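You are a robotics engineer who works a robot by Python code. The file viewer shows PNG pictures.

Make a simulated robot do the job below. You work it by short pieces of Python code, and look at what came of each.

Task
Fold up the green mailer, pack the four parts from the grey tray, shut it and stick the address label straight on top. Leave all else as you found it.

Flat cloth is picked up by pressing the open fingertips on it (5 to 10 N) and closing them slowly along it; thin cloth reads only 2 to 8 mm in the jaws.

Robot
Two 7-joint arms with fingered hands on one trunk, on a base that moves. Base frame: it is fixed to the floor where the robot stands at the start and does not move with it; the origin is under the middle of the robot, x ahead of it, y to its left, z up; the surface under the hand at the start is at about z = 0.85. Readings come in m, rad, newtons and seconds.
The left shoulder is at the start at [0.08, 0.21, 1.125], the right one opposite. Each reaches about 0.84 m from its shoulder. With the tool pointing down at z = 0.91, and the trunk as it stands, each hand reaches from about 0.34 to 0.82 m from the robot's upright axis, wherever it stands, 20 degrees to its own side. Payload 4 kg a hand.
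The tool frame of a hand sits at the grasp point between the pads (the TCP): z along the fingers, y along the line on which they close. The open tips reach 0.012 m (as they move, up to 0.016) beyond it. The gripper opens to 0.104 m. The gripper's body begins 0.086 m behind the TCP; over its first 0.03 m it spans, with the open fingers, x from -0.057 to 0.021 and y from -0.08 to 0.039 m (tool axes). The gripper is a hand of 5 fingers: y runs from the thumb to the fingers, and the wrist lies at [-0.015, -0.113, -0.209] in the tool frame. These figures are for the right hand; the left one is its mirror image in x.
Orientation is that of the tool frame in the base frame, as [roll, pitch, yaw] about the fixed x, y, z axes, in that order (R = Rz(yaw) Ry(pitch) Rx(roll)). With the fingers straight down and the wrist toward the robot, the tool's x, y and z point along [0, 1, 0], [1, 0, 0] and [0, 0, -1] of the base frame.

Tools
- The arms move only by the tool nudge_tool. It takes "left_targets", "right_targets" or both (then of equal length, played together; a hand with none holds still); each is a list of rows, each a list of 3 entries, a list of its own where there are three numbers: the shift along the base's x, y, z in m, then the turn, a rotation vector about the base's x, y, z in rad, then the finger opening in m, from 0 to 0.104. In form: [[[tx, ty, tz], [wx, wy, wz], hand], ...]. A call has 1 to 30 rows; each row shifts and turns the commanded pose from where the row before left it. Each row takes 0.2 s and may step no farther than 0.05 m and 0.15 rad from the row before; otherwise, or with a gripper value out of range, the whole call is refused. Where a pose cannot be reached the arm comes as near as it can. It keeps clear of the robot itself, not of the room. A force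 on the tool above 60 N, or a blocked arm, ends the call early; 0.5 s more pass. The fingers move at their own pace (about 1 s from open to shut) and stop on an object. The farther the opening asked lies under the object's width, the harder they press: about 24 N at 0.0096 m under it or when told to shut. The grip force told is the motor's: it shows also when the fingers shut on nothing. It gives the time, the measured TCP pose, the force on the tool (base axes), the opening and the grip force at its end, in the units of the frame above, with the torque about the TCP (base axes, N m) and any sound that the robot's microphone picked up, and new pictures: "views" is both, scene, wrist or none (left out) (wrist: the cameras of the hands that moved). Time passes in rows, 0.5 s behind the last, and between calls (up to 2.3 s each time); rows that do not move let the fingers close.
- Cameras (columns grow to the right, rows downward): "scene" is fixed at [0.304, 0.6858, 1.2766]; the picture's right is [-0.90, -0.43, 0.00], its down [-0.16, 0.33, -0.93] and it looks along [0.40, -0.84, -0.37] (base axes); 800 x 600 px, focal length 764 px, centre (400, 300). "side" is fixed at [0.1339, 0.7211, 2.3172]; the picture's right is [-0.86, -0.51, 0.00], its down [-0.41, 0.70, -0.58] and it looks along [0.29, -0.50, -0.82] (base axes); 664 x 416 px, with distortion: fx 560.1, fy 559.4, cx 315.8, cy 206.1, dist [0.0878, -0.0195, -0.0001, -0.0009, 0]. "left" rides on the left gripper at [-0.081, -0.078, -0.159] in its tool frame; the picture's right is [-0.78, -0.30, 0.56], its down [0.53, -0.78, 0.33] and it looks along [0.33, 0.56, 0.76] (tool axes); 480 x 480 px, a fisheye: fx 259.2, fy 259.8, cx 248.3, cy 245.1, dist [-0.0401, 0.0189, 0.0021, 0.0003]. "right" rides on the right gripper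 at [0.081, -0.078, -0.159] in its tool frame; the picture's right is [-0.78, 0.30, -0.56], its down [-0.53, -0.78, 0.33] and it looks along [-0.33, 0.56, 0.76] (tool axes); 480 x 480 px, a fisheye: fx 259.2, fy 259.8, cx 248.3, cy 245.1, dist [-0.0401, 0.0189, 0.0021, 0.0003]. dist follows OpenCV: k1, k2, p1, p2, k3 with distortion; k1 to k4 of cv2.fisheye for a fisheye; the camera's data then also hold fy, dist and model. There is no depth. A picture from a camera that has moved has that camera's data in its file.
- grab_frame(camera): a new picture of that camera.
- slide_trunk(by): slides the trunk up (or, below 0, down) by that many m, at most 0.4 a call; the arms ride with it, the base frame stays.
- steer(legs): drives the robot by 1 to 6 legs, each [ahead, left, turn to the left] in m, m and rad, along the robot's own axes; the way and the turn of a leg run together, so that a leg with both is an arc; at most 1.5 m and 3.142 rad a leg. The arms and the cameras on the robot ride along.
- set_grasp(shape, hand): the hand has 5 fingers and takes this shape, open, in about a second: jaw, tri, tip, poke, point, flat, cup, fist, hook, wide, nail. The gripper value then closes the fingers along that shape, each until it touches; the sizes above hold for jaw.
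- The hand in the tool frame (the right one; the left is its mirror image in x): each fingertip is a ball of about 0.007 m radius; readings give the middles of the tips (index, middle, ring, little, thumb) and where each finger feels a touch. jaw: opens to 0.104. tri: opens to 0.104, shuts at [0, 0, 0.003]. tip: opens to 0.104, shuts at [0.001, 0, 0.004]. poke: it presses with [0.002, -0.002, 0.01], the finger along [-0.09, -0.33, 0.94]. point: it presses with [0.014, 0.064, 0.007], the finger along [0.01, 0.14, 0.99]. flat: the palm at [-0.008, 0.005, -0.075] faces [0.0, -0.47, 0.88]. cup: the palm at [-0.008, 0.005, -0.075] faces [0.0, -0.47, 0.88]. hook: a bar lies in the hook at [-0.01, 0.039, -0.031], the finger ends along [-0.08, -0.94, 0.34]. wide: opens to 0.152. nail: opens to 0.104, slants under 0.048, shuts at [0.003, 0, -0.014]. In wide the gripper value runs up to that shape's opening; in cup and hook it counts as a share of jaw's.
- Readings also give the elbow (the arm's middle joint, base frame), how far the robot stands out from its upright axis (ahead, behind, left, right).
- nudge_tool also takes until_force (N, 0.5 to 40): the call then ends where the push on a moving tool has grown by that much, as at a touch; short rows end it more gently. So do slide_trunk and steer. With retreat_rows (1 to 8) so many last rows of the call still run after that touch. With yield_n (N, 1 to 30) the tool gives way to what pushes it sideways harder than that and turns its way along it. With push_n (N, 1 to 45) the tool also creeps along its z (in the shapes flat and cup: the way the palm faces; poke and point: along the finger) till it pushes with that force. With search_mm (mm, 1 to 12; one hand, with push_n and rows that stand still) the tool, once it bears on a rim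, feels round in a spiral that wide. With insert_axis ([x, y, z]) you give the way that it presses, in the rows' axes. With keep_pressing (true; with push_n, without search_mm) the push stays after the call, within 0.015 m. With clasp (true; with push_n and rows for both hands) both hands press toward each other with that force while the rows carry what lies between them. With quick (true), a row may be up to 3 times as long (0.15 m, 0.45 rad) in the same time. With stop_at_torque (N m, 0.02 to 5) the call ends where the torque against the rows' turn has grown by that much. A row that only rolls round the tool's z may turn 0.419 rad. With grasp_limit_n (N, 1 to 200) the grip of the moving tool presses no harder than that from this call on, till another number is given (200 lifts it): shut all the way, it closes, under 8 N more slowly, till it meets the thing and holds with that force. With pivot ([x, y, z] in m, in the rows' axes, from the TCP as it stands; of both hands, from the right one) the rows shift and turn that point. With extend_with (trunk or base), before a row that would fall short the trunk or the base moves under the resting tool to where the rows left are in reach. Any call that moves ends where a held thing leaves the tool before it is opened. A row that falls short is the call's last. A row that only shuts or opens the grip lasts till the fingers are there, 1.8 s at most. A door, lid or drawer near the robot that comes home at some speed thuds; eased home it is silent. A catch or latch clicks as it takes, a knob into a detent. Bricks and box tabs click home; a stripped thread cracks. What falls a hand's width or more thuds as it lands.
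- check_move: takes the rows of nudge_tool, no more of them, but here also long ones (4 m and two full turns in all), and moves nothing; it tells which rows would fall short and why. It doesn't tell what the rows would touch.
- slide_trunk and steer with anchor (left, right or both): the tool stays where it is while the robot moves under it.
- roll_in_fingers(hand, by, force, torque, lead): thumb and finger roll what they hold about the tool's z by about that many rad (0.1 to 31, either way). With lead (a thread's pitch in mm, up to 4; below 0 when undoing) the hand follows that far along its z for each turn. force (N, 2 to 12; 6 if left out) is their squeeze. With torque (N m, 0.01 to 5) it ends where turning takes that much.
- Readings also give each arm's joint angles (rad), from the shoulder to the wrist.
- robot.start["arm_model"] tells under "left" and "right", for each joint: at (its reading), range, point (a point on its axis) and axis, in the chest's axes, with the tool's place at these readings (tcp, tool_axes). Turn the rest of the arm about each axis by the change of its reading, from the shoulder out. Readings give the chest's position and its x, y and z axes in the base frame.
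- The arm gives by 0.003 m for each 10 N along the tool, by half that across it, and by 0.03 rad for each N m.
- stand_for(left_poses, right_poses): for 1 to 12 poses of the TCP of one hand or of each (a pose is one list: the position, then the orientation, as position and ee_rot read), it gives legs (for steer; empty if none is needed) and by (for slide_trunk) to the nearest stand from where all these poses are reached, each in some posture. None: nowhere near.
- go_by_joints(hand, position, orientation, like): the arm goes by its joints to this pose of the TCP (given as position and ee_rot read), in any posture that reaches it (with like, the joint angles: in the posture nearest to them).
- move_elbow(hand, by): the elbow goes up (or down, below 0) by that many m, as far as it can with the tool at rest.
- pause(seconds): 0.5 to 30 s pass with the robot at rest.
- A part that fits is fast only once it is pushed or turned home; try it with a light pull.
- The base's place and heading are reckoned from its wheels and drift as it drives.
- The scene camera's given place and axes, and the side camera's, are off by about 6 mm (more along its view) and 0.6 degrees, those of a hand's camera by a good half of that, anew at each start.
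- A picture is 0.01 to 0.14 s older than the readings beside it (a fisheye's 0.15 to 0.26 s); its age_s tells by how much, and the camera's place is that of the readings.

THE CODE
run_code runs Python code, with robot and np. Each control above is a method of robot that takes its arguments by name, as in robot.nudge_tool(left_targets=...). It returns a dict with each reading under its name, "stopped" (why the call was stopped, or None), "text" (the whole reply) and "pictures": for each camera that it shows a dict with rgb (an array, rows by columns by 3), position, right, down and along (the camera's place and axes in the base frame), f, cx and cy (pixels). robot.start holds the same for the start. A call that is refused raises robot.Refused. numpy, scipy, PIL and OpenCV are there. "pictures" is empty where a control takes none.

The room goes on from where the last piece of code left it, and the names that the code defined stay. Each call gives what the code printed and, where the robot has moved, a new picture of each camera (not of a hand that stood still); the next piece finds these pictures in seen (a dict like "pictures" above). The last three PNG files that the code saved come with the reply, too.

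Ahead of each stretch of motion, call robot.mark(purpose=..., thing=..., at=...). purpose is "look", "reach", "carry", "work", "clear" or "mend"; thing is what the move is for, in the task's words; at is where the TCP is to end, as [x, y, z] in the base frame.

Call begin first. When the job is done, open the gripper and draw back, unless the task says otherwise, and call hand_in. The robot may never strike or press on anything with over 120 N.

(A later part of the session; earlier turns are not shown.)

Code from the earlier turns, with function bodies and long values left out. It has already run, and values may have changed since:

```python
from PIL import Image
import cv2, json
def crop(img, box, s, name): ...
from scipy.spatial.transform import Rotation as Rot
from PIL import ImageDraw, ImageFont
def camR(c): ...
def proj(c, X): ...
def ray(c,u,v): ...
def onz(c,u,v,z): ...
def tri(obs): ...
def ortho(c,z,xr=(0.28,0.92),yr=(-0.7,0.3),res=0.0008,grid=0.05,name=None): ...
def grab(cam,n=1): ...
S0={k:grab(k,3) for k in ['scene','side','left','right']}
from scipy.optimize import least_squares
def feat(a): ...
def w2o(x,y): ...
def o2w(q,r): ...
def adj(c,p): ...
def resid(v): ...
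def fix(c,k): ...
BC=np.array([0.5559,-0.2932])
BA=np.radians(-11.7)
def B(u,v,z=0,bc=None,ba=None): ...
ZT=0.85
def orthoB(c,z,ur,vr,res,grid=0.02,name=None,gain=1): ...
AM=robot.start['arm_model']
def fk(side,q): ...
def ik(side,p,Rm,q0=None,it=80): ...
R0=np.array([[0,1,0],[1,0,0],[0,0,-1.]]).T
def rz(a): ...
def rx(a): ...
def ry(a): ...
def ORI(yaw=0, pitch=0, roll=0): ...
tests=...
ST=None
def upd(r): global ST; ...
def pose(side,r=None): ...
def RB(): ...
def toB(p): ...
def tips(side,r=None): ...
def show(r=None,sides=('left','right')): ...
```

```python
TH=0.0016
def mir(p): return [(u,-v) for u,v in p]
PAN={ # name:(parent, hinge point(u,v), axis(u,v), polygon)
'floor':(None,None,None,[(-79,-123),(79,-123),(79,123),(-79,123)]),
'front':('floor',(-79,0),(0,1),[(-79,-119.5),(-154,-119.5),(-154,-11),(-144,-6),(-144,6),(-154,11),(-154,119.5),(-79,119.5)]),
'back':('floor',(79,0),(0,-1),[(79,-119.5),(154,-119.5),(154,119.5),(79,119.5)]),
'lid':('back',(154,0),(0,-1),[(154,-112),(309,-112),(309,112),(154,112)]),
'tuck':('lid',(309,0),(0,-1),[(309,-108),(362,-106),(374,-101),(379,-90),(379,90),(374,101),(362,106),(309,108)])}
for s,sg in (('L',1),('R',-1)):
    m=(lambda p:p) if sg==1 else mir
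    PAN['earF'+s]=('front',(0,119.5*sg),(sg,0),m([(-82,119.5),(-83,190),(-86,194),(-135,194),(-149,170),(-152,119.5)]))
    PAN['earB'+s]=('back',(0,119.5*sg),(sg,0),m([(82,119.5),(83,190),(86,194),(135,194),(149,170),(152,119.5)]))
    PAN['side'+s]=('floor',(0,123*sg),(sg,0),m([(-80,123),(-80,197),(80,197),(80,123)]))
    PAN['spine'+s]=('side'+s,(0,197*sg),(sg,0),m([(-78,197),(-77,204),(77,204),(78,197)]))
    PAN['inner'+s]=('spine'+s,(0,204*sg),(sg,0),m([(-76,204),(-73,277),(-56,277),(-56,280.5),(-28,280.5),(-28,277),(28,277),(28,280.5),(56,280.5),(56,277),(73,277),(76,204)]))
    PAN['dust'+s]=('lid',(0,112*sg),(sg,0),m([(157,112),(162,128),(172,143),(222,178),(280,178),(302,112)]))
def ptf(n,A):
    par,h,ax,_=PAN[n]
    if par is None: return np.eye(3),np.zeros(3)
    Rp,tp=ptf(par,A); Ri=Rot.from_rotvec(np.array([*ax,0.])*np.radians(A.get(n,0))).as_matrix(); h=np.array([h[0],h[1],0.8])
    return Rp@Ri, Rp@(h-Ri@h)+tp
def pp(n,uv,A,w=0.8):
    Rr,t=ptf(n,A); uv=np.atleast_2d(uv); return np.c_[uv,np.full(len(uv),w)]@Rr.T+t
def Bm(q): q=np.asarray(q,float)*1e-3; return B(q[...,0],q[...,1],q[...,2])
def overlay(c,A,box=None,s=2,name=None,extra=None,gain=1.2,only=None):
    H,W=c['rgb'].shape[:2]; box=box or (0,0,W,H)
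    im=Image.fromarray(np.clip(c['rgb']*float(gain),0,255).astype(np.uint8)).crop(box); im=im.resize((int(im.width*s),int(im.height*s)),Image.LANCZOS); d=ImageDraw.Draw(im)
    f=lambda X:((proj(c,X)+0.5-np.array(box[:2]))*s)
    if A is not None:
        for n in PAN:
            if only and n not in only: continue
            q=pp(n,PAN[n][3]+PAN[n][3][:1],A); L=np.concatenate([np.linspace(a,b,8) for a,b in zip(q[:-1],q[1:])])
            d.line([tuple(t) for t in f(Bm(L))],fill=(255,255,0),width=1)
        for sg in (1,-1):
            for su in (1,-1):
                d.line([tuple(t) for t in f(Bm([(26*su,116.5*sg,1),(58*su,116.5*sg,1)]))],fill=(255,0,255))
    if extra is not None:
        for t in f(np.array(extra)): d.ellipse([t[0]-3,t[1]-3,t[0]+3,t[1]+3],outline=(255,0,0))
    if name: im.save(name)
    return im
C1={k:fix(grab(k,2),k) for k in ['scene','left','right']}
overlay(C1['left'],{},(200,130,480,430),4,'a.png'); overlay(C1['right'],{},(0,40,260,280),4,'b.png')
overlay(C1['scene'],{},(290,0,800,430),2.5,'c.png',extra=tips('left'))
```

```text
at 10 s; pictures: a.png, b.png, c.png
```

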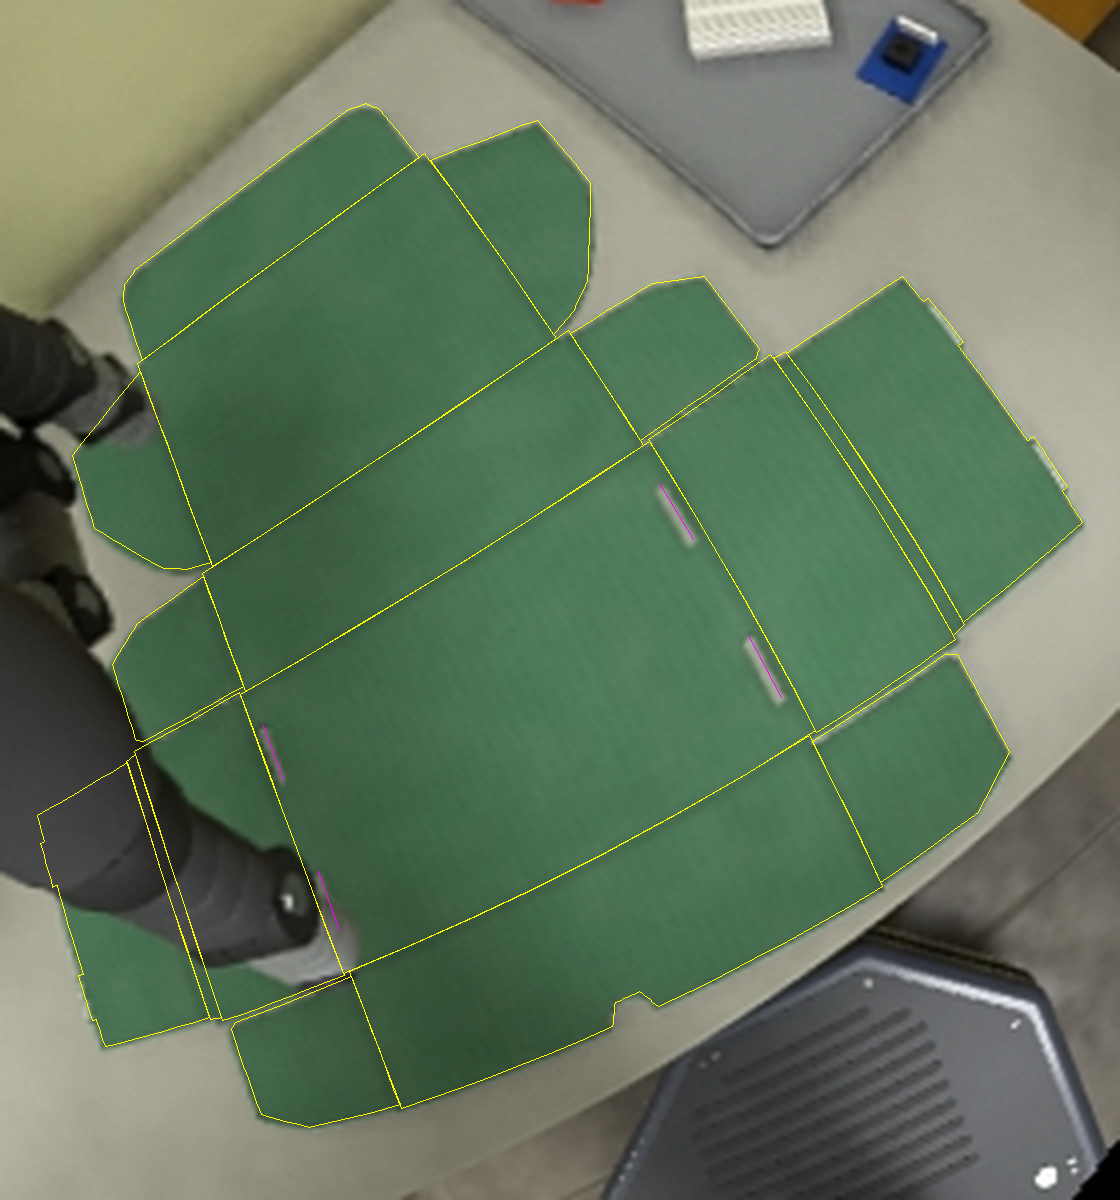

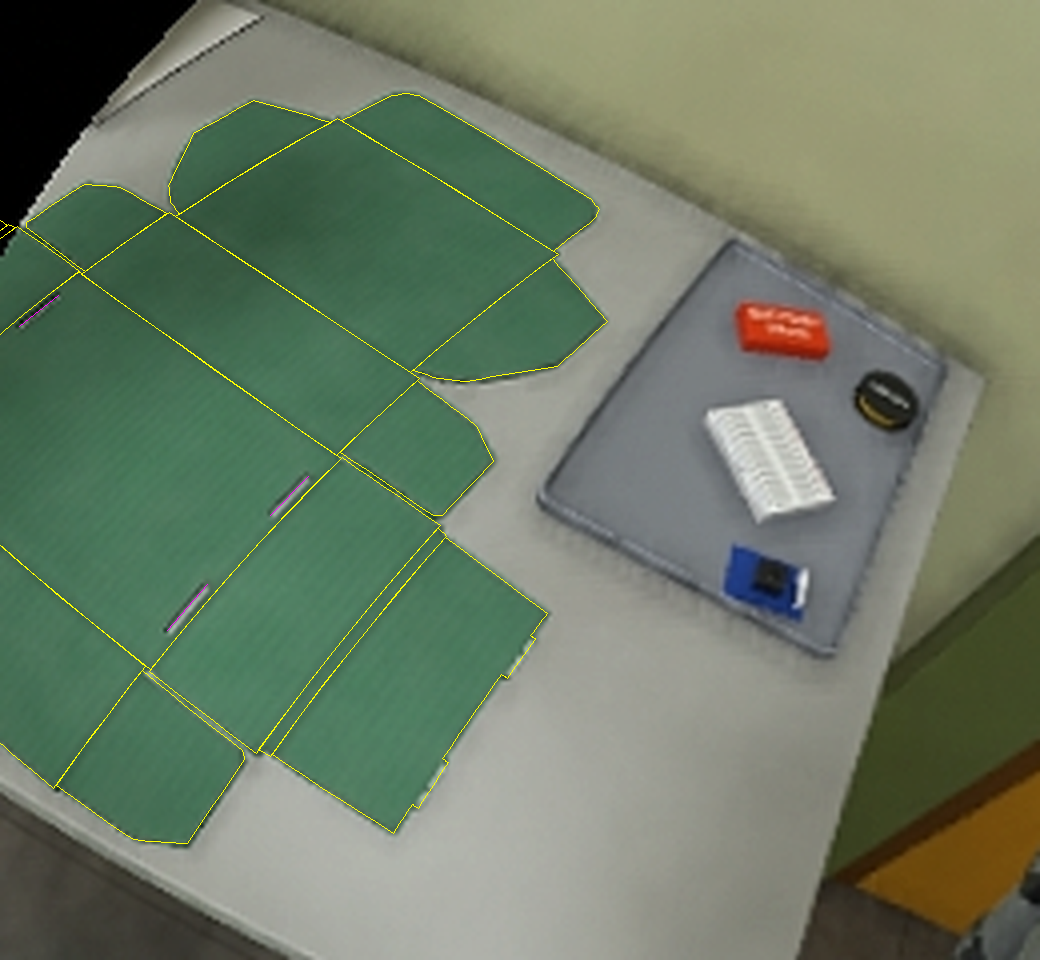

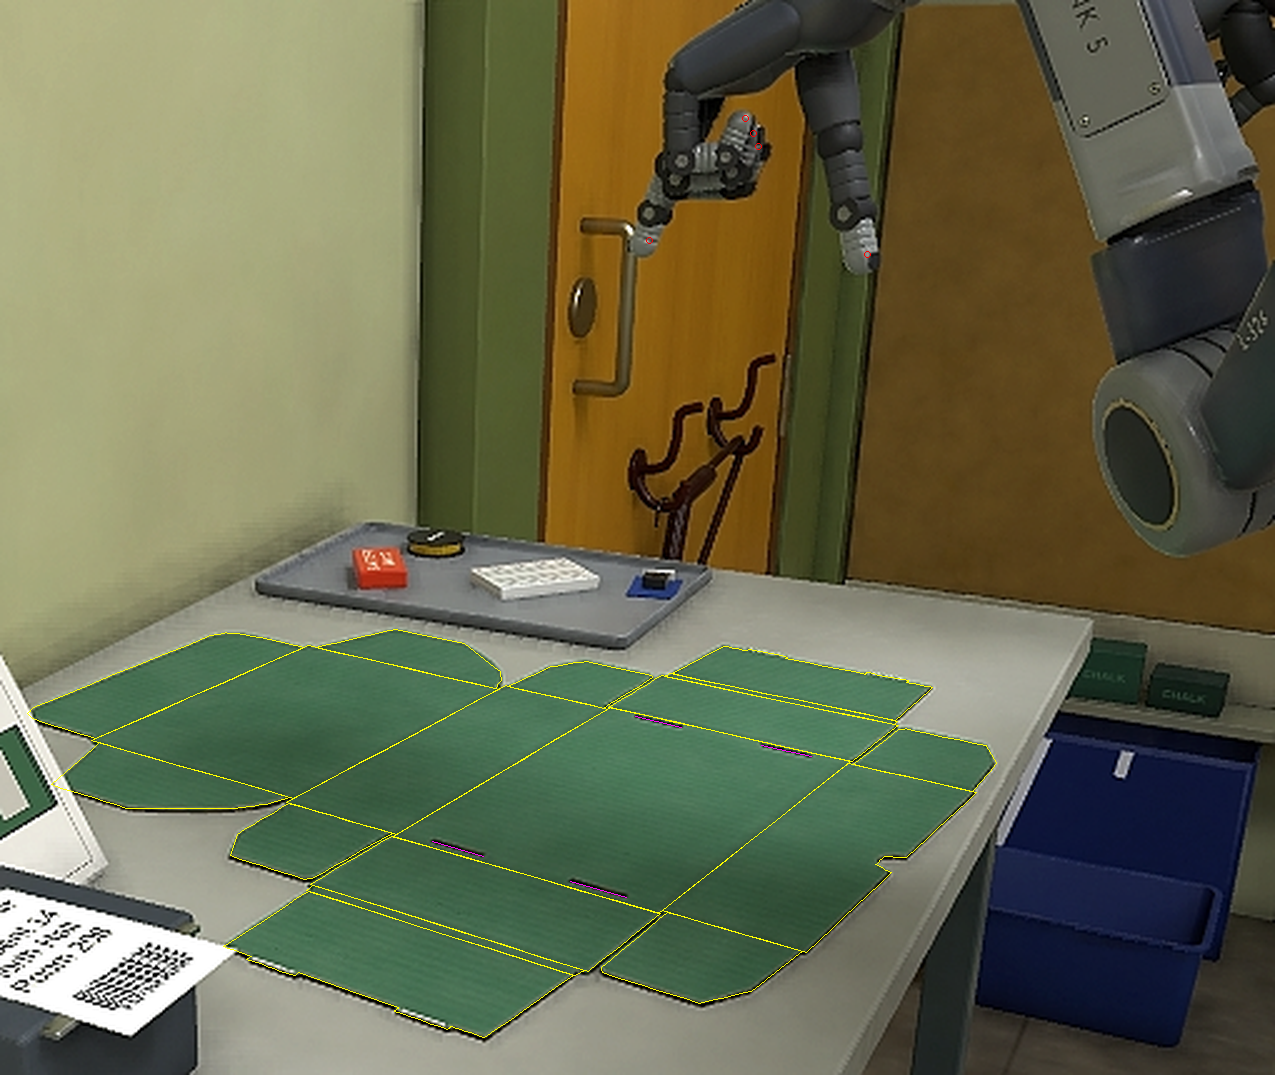

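```python
from scipy.spatial.transform import Slerp
from scipy.interpolate import PchipInterpolator
GRIP={'left':0.104,'right':0.0}
def W(q,ori,g=None,off=None):
    # q in box mm; off: point in the tool frame (m) that is to be at q
    Rm=RB()@(ORI(*ori) if len(np.shape(ori))==1 else ori); p=Bm(q)
    if off is not None: p=p-Rm@np.array(off)
    return (p,Rm,g)
def seglen(a,b,step,rstep):
    return max(np.linalg.norm(b[0]-a[0])/step, np.linalg.norm(Rot.from_matrix(b[1]@a[1].T).as_rotvec())/rstep,1e-3)
def plan(paths,step=0.04,rstep=0.13,n=None,ease=True,smooth=True,start=None):
    seqs={}
    for s,w in paths.items():
        p,Rm=pose(s) if not (start and s in start) else start[s][:2]; L=[(p,Rm,GRIP[s])]
        for x in w: L.append((np.array(x[0]),x[1],L[-1][2] if x[2] is None else x[2]))
        t=np.r_[0,np.cumsum([seglen(a,b,step,rstep) for a,b in zip(L[:-1],L[1:])])]
        seqs[s]=(L,t)
    N=n or max(1,int(np.ceil(max(t[-1] for L,t in seqs.values())*(1.15 if ease else 1))))
    while True:
        out={}; ok=True
        tau=np.linspace(0,1,N+1)
        if ease and N>3:
            wv=np.minimum(1,np.minimum(np.arange(N)+1,N-np.arange(N))/2.5); tau=np.r_[0,np.cumsum(wv)]/wv.sum()
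        for s,(L,t) in seqs.items():
            tt=np.clip(tau*t[-1],0,t[-1]); Pp=np.array([x[0] for x in L])
            pos=PchipInterpolator(t,Pp)(tt) if smooth else np.stack([np.interp(tt,t,Pp[:,i]) for i in range(3)],1)
            rr=Slerp(t,Rot.from_matrix([x[1] for x in L]))(tt); g=np.interp(tt,t,[x[2] for x in L])
            rows=[[list(map(float,pos[i+1]-pos[i])),list(map(float,(rr[i+1]*rr[i].inv()).as_rotvec())),float(g[i+1])] for i in range(N)]
            if max(np.linalg.norm(r[0]) for r in rows)>0.0495 or max(np.linalg.norm(r[1]) for r in rows)>0.148: ok=False
            out[s+'_targets']=rows
        if ok: return out
        N+=1
def chk(paths,**k):
    rows=plan(paths,**k); N=len(list(rows.values())[0])
    if N>30: rows=plan(paths,n=30,**{a:b for a,b in k.items() if a!='n'}) if False else {a:[[list(np.sum([r[0] for r in b[i:i+3]],0)),list(Rot.from_rotvec([r[1] for r in b[i:i+3]]).as_rotvec().sum(0)),b[min(i+2,N-1)][2]] for i in range(0,N,3)] for a,b in rows.items()}
    r=robot.check_move(**rows); print(N,'rows:',r['text'][:700]); return r
def go(paths,step=0.04,rstep=0.13,n=None,ease=True,smooth=True,hold=0,quiet=False,**kw):
    rows=plan(paths,step,rstep,n,ease,smooth)
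    for a in rows: rows[a]+= [[[0,0,0],[0,0,0],rows[a][-1][2]]]*hold
    N=len(list(rows.values())[0]); k=int(np.ceil(N/30)); m=int(np.ceil(N/k))
    for i in range(0,N,m):
        r=upd(robot.nudge_tool(**{a:b[i:i+m] for a,b in rows.items()},**kw))
        for a,b in rows.items(): GRIP[a[:-8]]=b[min(i+m,N)-1][2]
        if r['stopped']: break
    if not quiet: show(r,tuple(paths))
    return r
POKE=np.array([0.0019,0.0002,0.003])
pa={'left':[W((-150,65,50),(-30,10,0),0.036)],'right':[W((10,-130,90),(45,5,0),0,POKE),W((30,-55,22),(60,8,0),0,POKE)]}
chk(pa)
```

```text
15 rows: every row is in reach
left fingertips at the last pose, as now bent (base frame): [[0.464, -0.236, 0.909], [0.419, -0.184, 0.947], [0.425, -0.168, 0.954], [0.431, -0.158, 0.961], [0.377, -0.159, 0.889]]
right fingertips at the last pose, as now bent (base frame): [[0.573, -0.352, 0.872], [0.574, -0.367, 0.921], [0.583, -0.381, 0.929], [0.592, -0.391, 0.935], [0.564, -0.356, 0.915]]
at 12 s; pictures: scene, side
```

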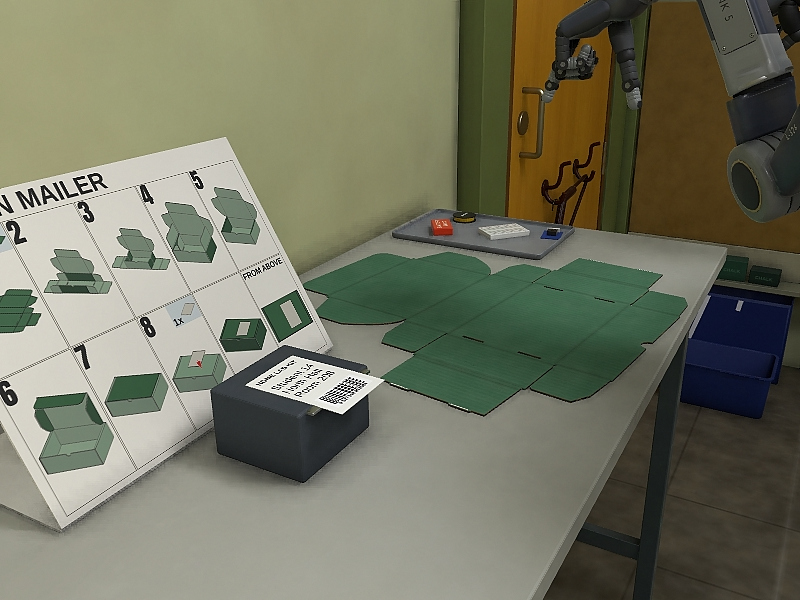

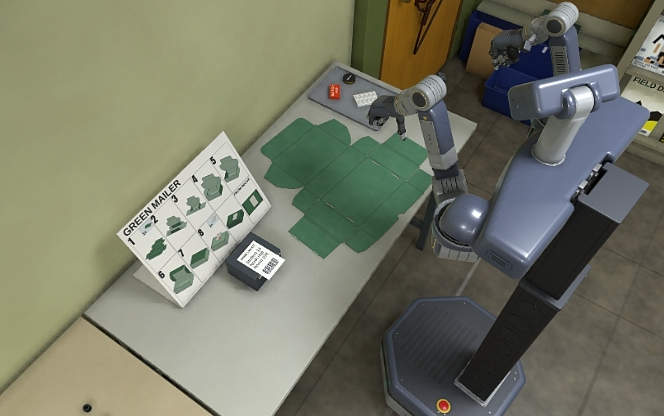

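```python
robot.mark(purpose='reach',thing='green mailer floor and front wall',at=list(Bm((30,-55,9))))
go(pa)
r=go({'right':[W((30,-55,2),(60,8,0),0,POKE)]},step=0.005,ease=False,until_force=3)
print(ST['left_fingertips'])
```

```text
t 17.2 stopped None chest z 1.2503
left nail tcpB [-150.6   66.4   51.8] F [-0.8 -0.6  1.1] gap 0.0348 grip 0.1 idx [-132.4   53.3   68.6] thumb [-176.4   79.2   61.9] q [-1.43 -0.58  0.7   2.26  0.04 -1.01  0.45]
right poke tcpB [ 30.1 -55.7  25.3] F [-0.3  0.4  0.3] gap 0.0001 grip 0.0 idx [ 28.8 -54.3  22.4] thumb [ 21.1 -60.   65.2] q [ 0.71  0.75 -1.3   1.44  1.13 -0.97 -0.59]
t 18.8 stopped stopped in row 5 (right hand): the force on the tool changed by as much as was asked; the commanded pose now lies on the row's line, as far along as the tool got chest z 1.2505
right poke tcpB [ 32.  -57.1  12.8] F [-0.2 -0.6  2.9] gap 0.0001 grip 0.1 idx [ 30.1 -55.   10.1] thumb [ 23.  -61.4  52.6] q [ 0.71  0.75 -1.32  1.41  1.14 -0.94 -0.62]
  > right_touch: [[0.0056, 0.0034, 0.0109], -, -, -, -]
[[-0.0023, 0.0249, -0.0126], [0.0086, -0.0033, -0.0471], [0.0252, -0.0073, -0.0545], [0.0362, -0.0079, -0.0612], [-0.0017, -0.0265, -0.015]]
at 19 s; pictures: scene, right, left, side
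```

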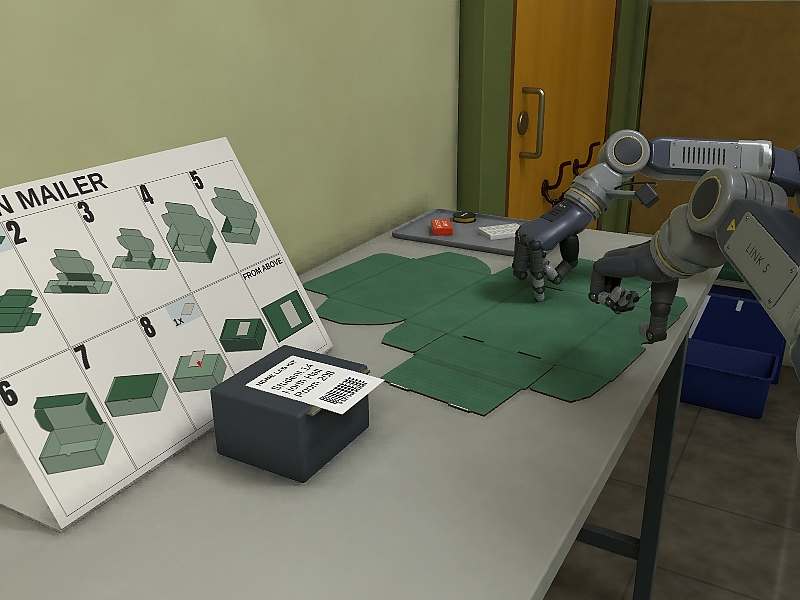

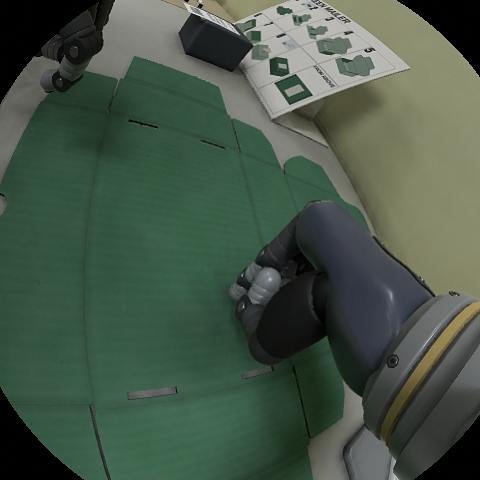

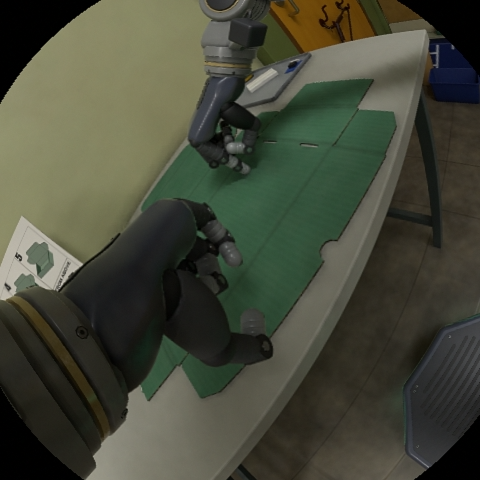

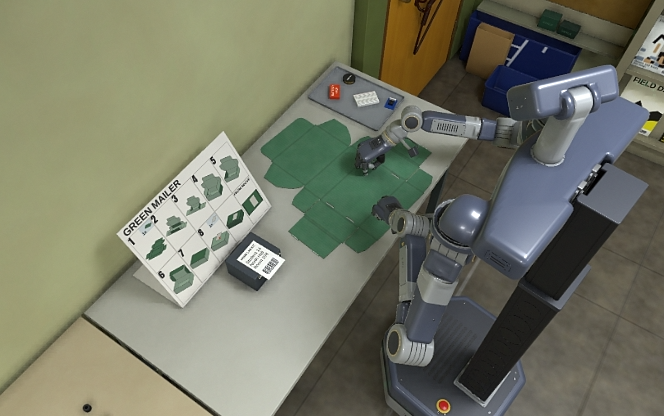

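```python
p,Rm=pose('right'); print(toB(p+Rm@np.array([0.0056,0.0034,0.0109]))*1e3)
C={k:fix(grab(k,3),k) for k in ['scene','left','right']}
overlay(C['scene'],None,(575,225,705,360),8,'a.png',extra=tips('left'),gain=1.6)
overlay(C['left'],None,(150,190,330,400),5,'b.png',extra=tips('left'),gain=1.8)
overlay(C['right'],None,(20,0,130,110),7,'c.png',extra=tips('left'),gain=1.8)
```

```text
[ 29.6382 -50.0496   2.4847]
at 19 s; pictures: a.png, b.png, c.png
```

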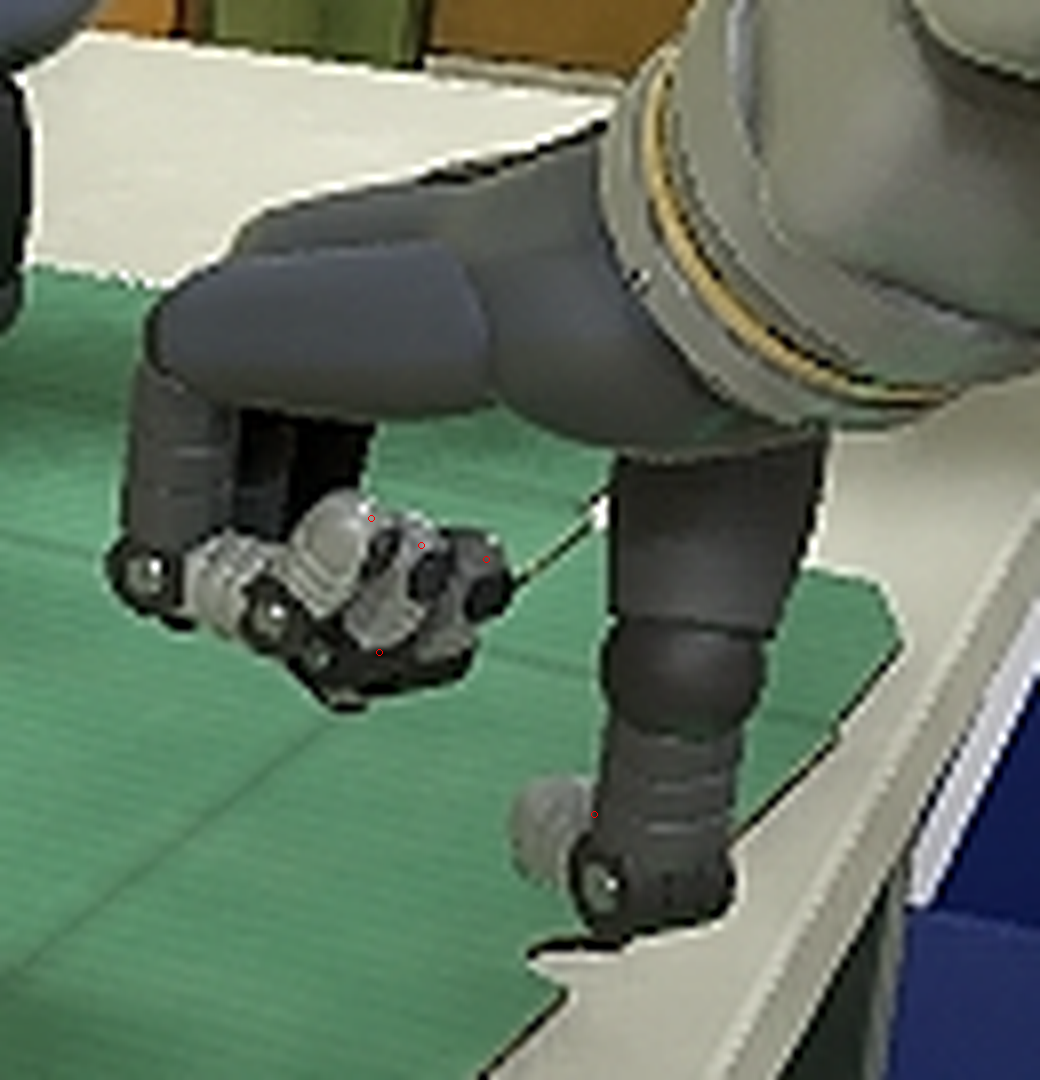

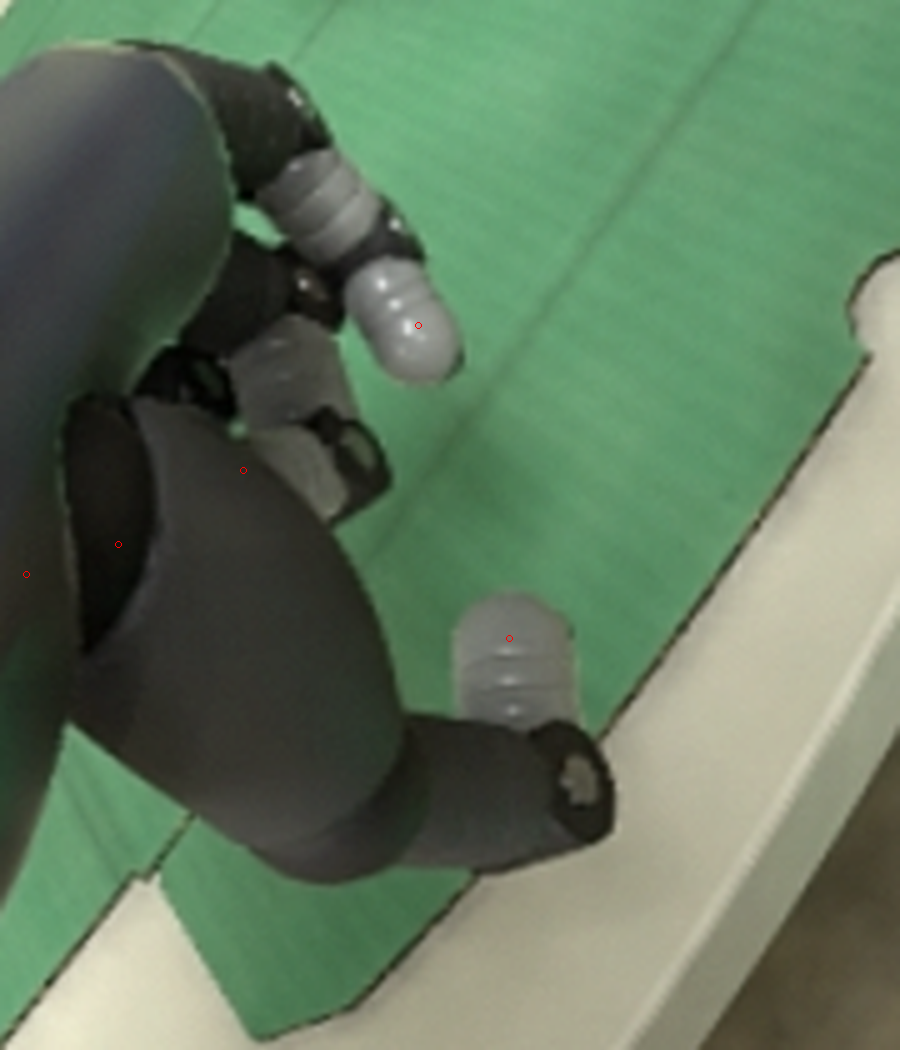

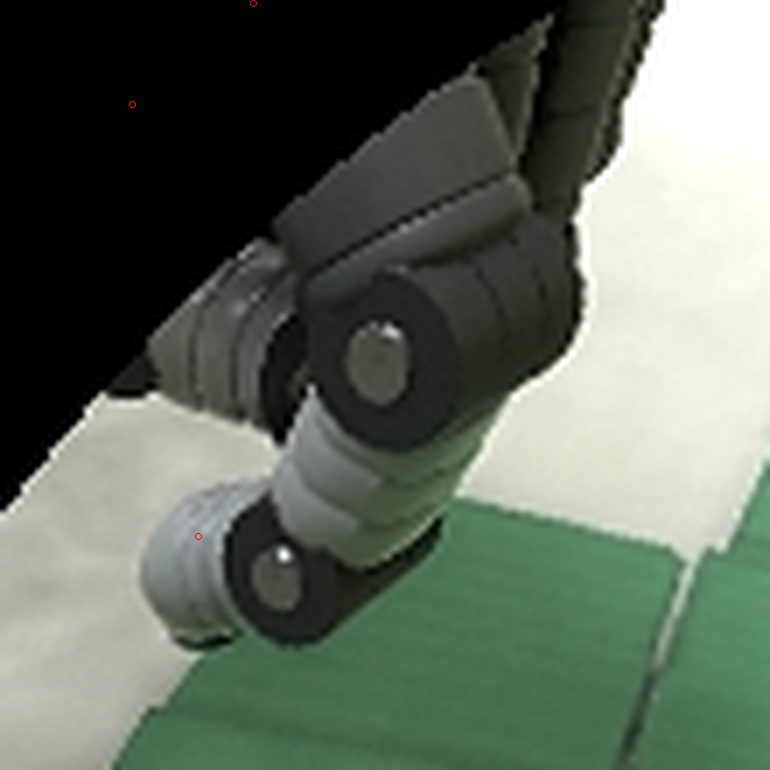

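```python
def still(side,n=3,g=None): return {side+'_targets':[[[0,0,0],[0,0,0],GRIP[side] if g is None else g]]*n}
robot.mark(purpose='work',thing='green mailer front wall',at=list(Bm((-130,55,5))))
upd(robot.nudge_tool(**still('right',4),push_n=12,keep_pressing=True)); show(sides=['right'])
THB=np.array([-0.0017,-0.0265,-0.015])
go({'left':[W((-169,68,18),(-25,10,0),0.036,THB)]},step=0.02)
go({'left':[W((-169,68,3),(-25,10,0),0.036,THB)]},step=0.003,ease=False,until_force=2)
def touches(side,r=None):
    r=r or ST; p,Rm=pose(side,r); out=[]
    t=r.get(side+'_touch'); print('touch',t)
    import re
    for l in r['text'].split('\n'):
        if l.startswith(side+'_touch'):
            for m in re.findall(r'\[([-\d\.e]+), ([-\d\.e]+), ([-\d\.e]+)\]',l): out.append(np.round(toB(p+Rm@np.array(list(map(float,m))))*1e3,1))
    print('touch in box mm',out)
touches('left'); print(ST['left_fingertips'])
```

```text
t 19.9 stopped None chest z 1.2505
right poke tcpB [ 32.2 -54.4  12.3] F [ 0.6  1.4 10.7] gap 0.0001 grip 0.0 idx [ 30.4 -53.9  10.4] thumb [ 22.9 -59.1  52. ] q [ 0.71  0.74 -1.32  1.4   1.15 -0.93 -0.63]
  > left_mean force: [0.04, 0.24, 0.05]
  > right_mean force: [0.9, 0.49, 9.15]
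  > right_touch: [[0.0053, 0.003, 0.0092], -, -, -, -]
t 21.0 stopped None chest z 1.2505
left nail tcpB [-141.3   55.9    6.3] F [ 0.4 -0.7  0.7] gap 0.0348 grip 0.1 idx [-122.1   44.3   23.1] thumb [-168.    66.6   16.4] q [-1.37 -0.52  0.57  2.11 -0.14 -0.93  0.57]
  > right_touch: [[0.0046, 0.0036, 0.0104], -, -, -, -]
t 22.6 stopped stopped in row 5 (left hand): the force on the tool changed by as much as was asked; the commanded pose now lies on the row's line, as far along as the tool got chest z 1.2494
left nail tcpB [-142.8   56.8   -1.8] F [0.  0.4 0.8] gap 0.0353 grip 0.0 idx [-123.5   45.3   14.9] thumb [-169.4   66.3    9. ] q [-1.36 -0.52  0.55  2.08 -0.17 -0.91  0.6 ]
  > left_touch: [-, -, -, -, [0.0027, -0.0279, -0.0074]]
  > right_touch: [[0.005, 0.0039, 0.0095], -, -, -, -]
touch [None, None, None, None, [0.0027, -0.0279, -0.0074]]
touch in box mm [array([-167.8,   71.3,    0.6])]
[[-0.0023, 0.0249, -0.0126], [0.0086, -0.0033, -0.0471], [0.0252, -0.0073, -0.0545], [0.0362, -0.0079, -0.0612], [-0.0025, -0.0258, -0.0155]]
at 23 s; pictures: scene, left, side
```

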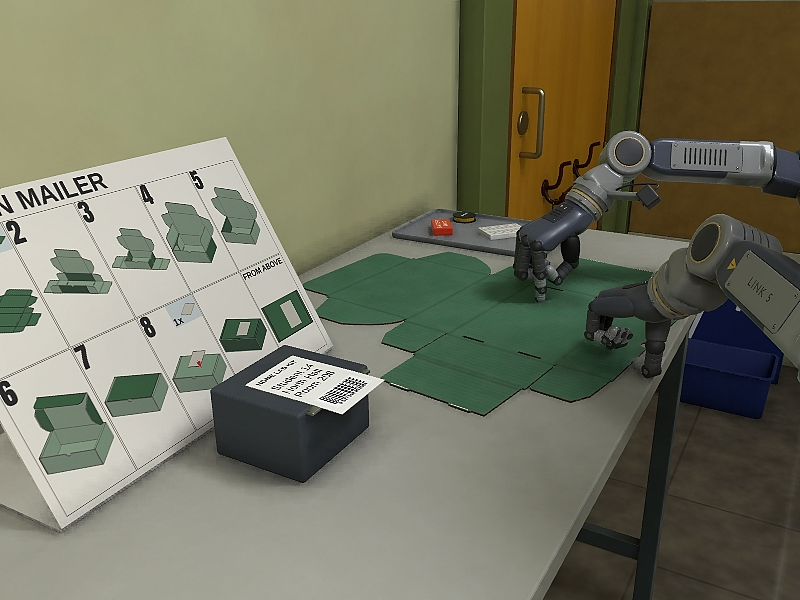

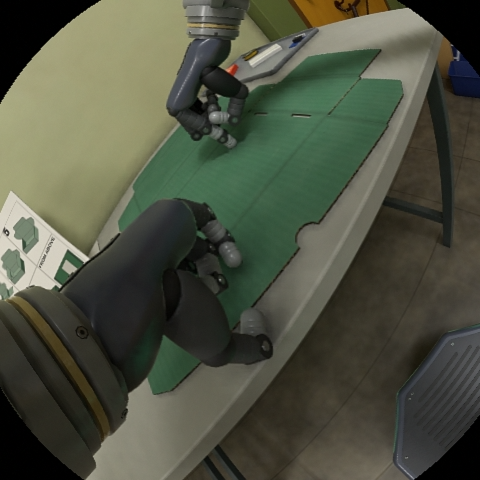

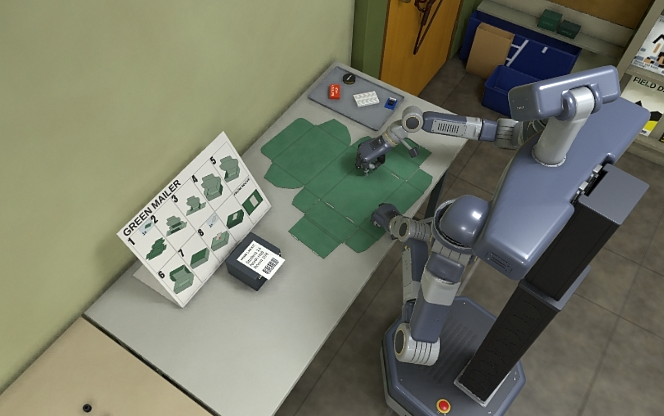

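```python
def rel(side,d,n,g=None,rot=(0,0,0),**kw):
    d=RB()@np.array(d,float)*1e-3/n; w=RB()@np.radians(rot)/n; g0=GRIP[side]; g=g0 if g is None else g
    r=upd(robot.nudge_tool(**{side+'_targets':[[list(map(float,d)),list(map(float,w)),float(g0+(g-g0)*(i+1)/n)] for i in range(n)]},**kw)); GRIP[side]=g
    show(r,[side]); touches(side); return r
rel('left',(19,0,-0.6),8,until_force=5)
print(ST['left_fingertips'])
C={k:fix(grab(k,2),k) for k in ['scene','left']}
overlay(C['left'],{},(190,220,340,400),5,'b.png',extra=tips('left'),gain=1.8)
```

```text
t 24.3 stopped stopped in row 6 (left hand): the force on the tool changed by as much as was asked; the commanded pose now lies on the row's line, as far along as the tool got chest z 1.2494
left nail tcpB [-133.    57.9   -0.3] F [-0.6 -0.1  0.3] gap 0.0358 grip 0.1 idx [-113.7   46.5   16.4] thumb [-159.    68.6   10.3] q [-1.37 -0.49  0.59  2.07 -0.13 -0.91  0.55]
  > left_touch: [-, -, -, -, [0.0019, -0.0227, -0.0066]]
  > right_touch: [[0.003, 0.0089, 0.0113], -, -, -, -]
touch [None, None, None, None, [0.0019, -0.0227, -0.0066]]
touch in box mm [array([-153.6,   69.5,    2.2])]
[[-0.0023, 0.0249, -0.0126], [0.0086, -0.0033, -0.0471], [0.0252, -0.0073, -0.0545], [0.0362, -0.0079, -0.0612], [-0.0011, -0.0258, -0.0153]]
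at 24 s; pictures: scene, left, side, b.png
```

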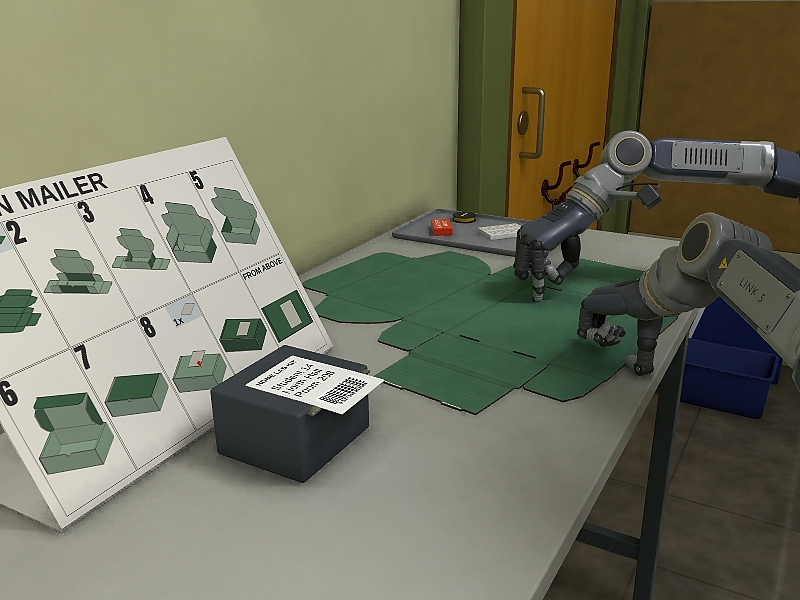

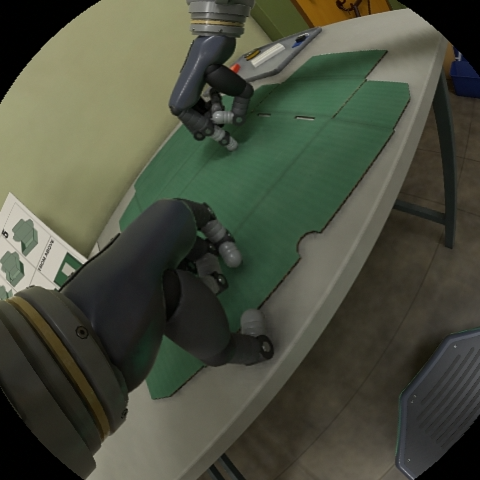

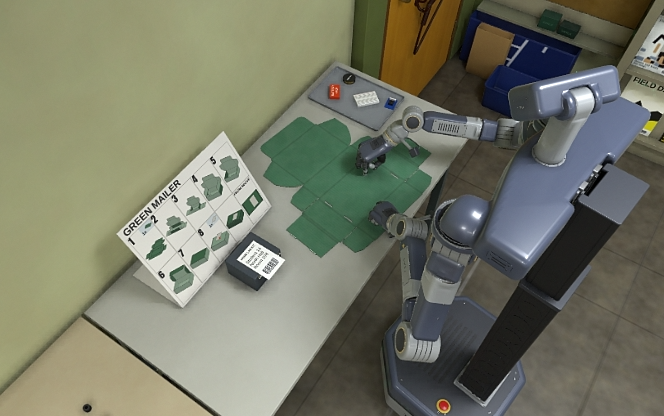

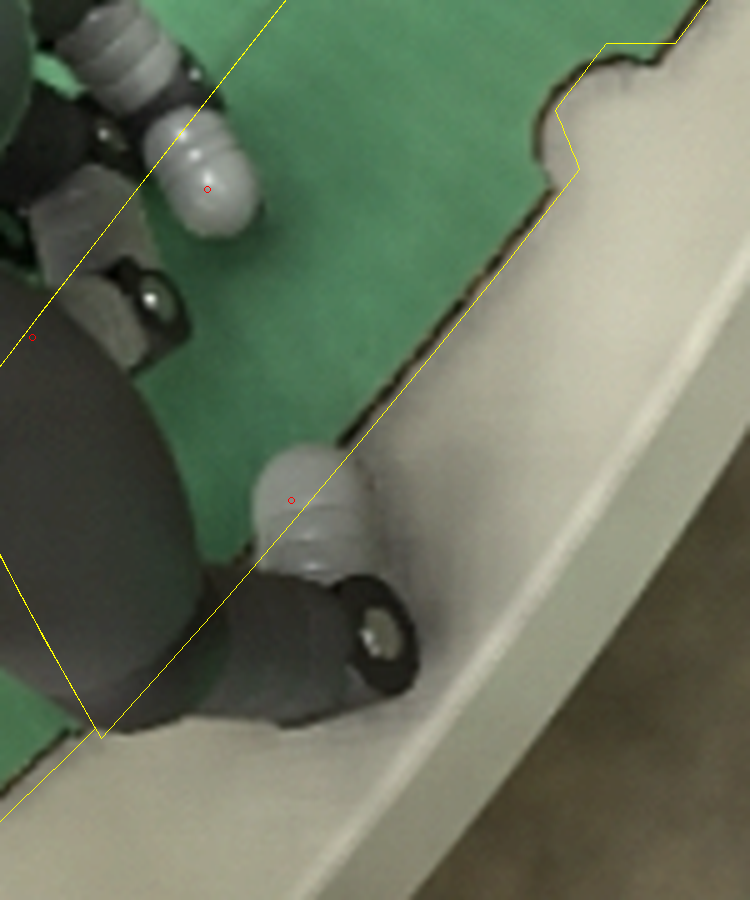

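```python
from scipy.ndimage import map_coordinates
def green(c):
    a=c['rgb'].astype(np.float32); a=cv2.GaussianBlur(a,(0,0),0.6)
    return np.clip((a[...,1]-a[...,0])/(a[...,1]+a[...,0]+20),0,0.2)
SAMP={}
for n in PAN:
    q=np.array(PAN[n][3]+PAN[n][3][:1],float); L=[];T=[]
    for a,b in zip(q[:-1],q[1:]):
        l=np.linalg.norm(b-a); k=int(l/7)
        for t in (np.arange(k)+0.5)/max(k,1): L.append(a+(b-a)*t); T.append((b-a)/l)
    SAMP[n]=(np.array(L),np.array(T))
def world(q,bp): q=q*1e-3; return B(q[:,0],q[:,1],q[:,2],bc=bp[:2],ba=bp[2])
def mmask(c,A,bp):
    m=np.zeros(c['rgb'].shape[:2],np.uint8)
    for n in PAN:
        q=pp(n,PAN[n][3]+PAN[n][3][:1],A,1.6); L=np.concatenate([np.linspace(a,b,6) for a,b in zip(q[:-1],q[1:])])
        cv2.fillPoly(m,[np.clip(proj(c,world(L,bp))*8,-3e4,3e4).astype(np.int32)],1,shift=3)
    return m
def fit(cs,A,free=(),posefree=True,rng=(10,6,3,2),setp=True):
    global BC,BA
    A=dict(A); x=np.r_[BC*1e3,np.degrees(BA),[A.get(f,0) for f in free]]; x0=x.copy(); G=[green(c) for c in cs]
    def un(x):
        a=dict(A); a.update(zip(free,x[3:])); return np.r_[x[:2]*1e-3,np.radians(x[2])],a
    for R_ in rng:
        bp,a=un(x); M=[]
        for c,g in zip(cs,G):
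            m=mmask(c,a,bp).astype(np.float32); H,W_=m.shape
            for n,(L,T) in SAMP.items():
                if len(L)==0: continue
                p0=proj(c,world(pp(n,L,a,1.4),bp)); p1=proj(c,world(pp(n,L+T,a,1.4),bp)); t=p1-p0; t/=np.linalg.norm(t,axis=1)[:,None]+1e-9; nn=np.c_[t[:,1],-t[:,0]]
                sm=lambda im,P_: map_coordinates(im,[P_[...,1],P_[...,0]],order=1,mode='nearest')
                o1,o2=sm(m,p0+2.5*nn),sm(m,p0-2.5*nn); ok=(np.abs(o1-o2)>0.8)&(p0[:,0]>3)&(p0[:,0]<W_-4)&(p0[:,1]>3)&(p0[:,1]<H-4)
                nn=nn*np.where(o1<o2,1,-1)[:,None]; ss=np.arange(-R_,R_+.01,0.25)
                Pq=p0[:,None]+ss[None,:,None]*nn[:,None]; d=sm(g,Pq-nn[:,None])-sm(g,Pq+nn[:,None]); j=d.argmax(1); ok&=(d.max(1)>0.07)&(j>0)&(j<len(ss)-1)
                tg=p0+ss[j][:,None]*nn
                ok&=sm(c['rgb'][...,0].astype(np.float32),tg+3*nn)>1.15*sm(c['rgb'][...,0].astype(np.float32),tg-3*nn)
                if ok.any(): M.append((c,n,L[ok],tg[ok],nn[ok]))
        def f(x):
            bp,a=un(x); r=[np.sum((proj(c,world(pp(n,L,a,1.4),bp))-tg)*nn,1) for c,n,L,tg,nn in M]
            return np.r_[np.concatenate(r),(x[:3]-x0[:3])*(0.01 if posefree else 100),(x[3:]-x0[3:])*0.02]
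        s=least_squares(f,x,loss='cauchy',f_scale=max(0.7,R_/4)); x=s.x
    bp,a=un(x)
    print('fit n',len(s.fun),'med',round(float(np.median(np.abs(s.fun))),2),'centre',np.round(bp[:2],4),'yaw',round(x[2],2),{f:round(a[f],1) for f in free})
    if setp: BC,BA=bp[:2],bp[2]
    return a
def look(cams=('scene','left','right','side'),n=1): return {k:fix(grab(k,n),k) for k in cams}
C=look(n=2); A={}
fit([C['scene']],A,rng=(14,10,6,3,2)); fit([C['left']],A,('front',),setp=False); fit([C['right']],A,('front',),setp=False)
A=fit(list(C.values()),A,('front',))
show(); touches('left')
overlay(C['left'],{},(130,30,430,410),3,'b.png',extra=tips('left'),gain=1.8)
overlay(C['scene'],None,(520,290,700,410),6,'a.png',gain=1.5)
```

```text
fit n 207 med 0.5 centre [ 0.5594 -0.2923] yaw -12.74 {}
fit n 166 med 0.49 centre [ 0.5575 -0.2918] yaw -13.07 {'front': np.float64(0.3)}
fit n 142 med 0.25 centre [ 0.557  -0.2925] yaw -12.83 {'front': np.float64(-1.6)}
fit n 752 med 0.49 centre [ 0.5581 -0.292 ] yaw -12.85 {'front': np.float64(-0.1)}
t 24.3 stopped stopped in row 6 (left hand): the force on the tool changed by as much as was asked; the commanded pose now lies on the row's line, as far along as the tool got chest z 1.2494
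left nail tcpB [-136.    53.6   -0.3] F [-0.6 -0.1  0.3] gap 0.0358 grip 0.1 idx [-116.5   42.5   16.4] thumb [-162.2   63.8   10.3] q [-1.37 -0.49  0.59  2.07 -0.13 -0.91  0.55]
right poke tcpB [ 30.5 -58.   13.1] F [-1.1 -2.2 12.2] gap 0.0001 grip 0.1 idx [ 31.1 -52.7  10.4] thumb [ 21.2 -62.9  52.8] q [ 0.72  0.74 -1.31  1.4   1.15 -0.93 -0.64]
  > left_touch: [-, -, -, -, [0.0019, -0.0227, -0.0066]]
  > right_touch: [[0.003, 0.0089, 0.0113], -, -, -, -]
touch [None, None, None, None, [0.0019, -0.0227, -0.0066]]
touch in box mm [array([-156.8,   64.7,    2.2])]
at 24 s; pictures: b.png, a.png
```

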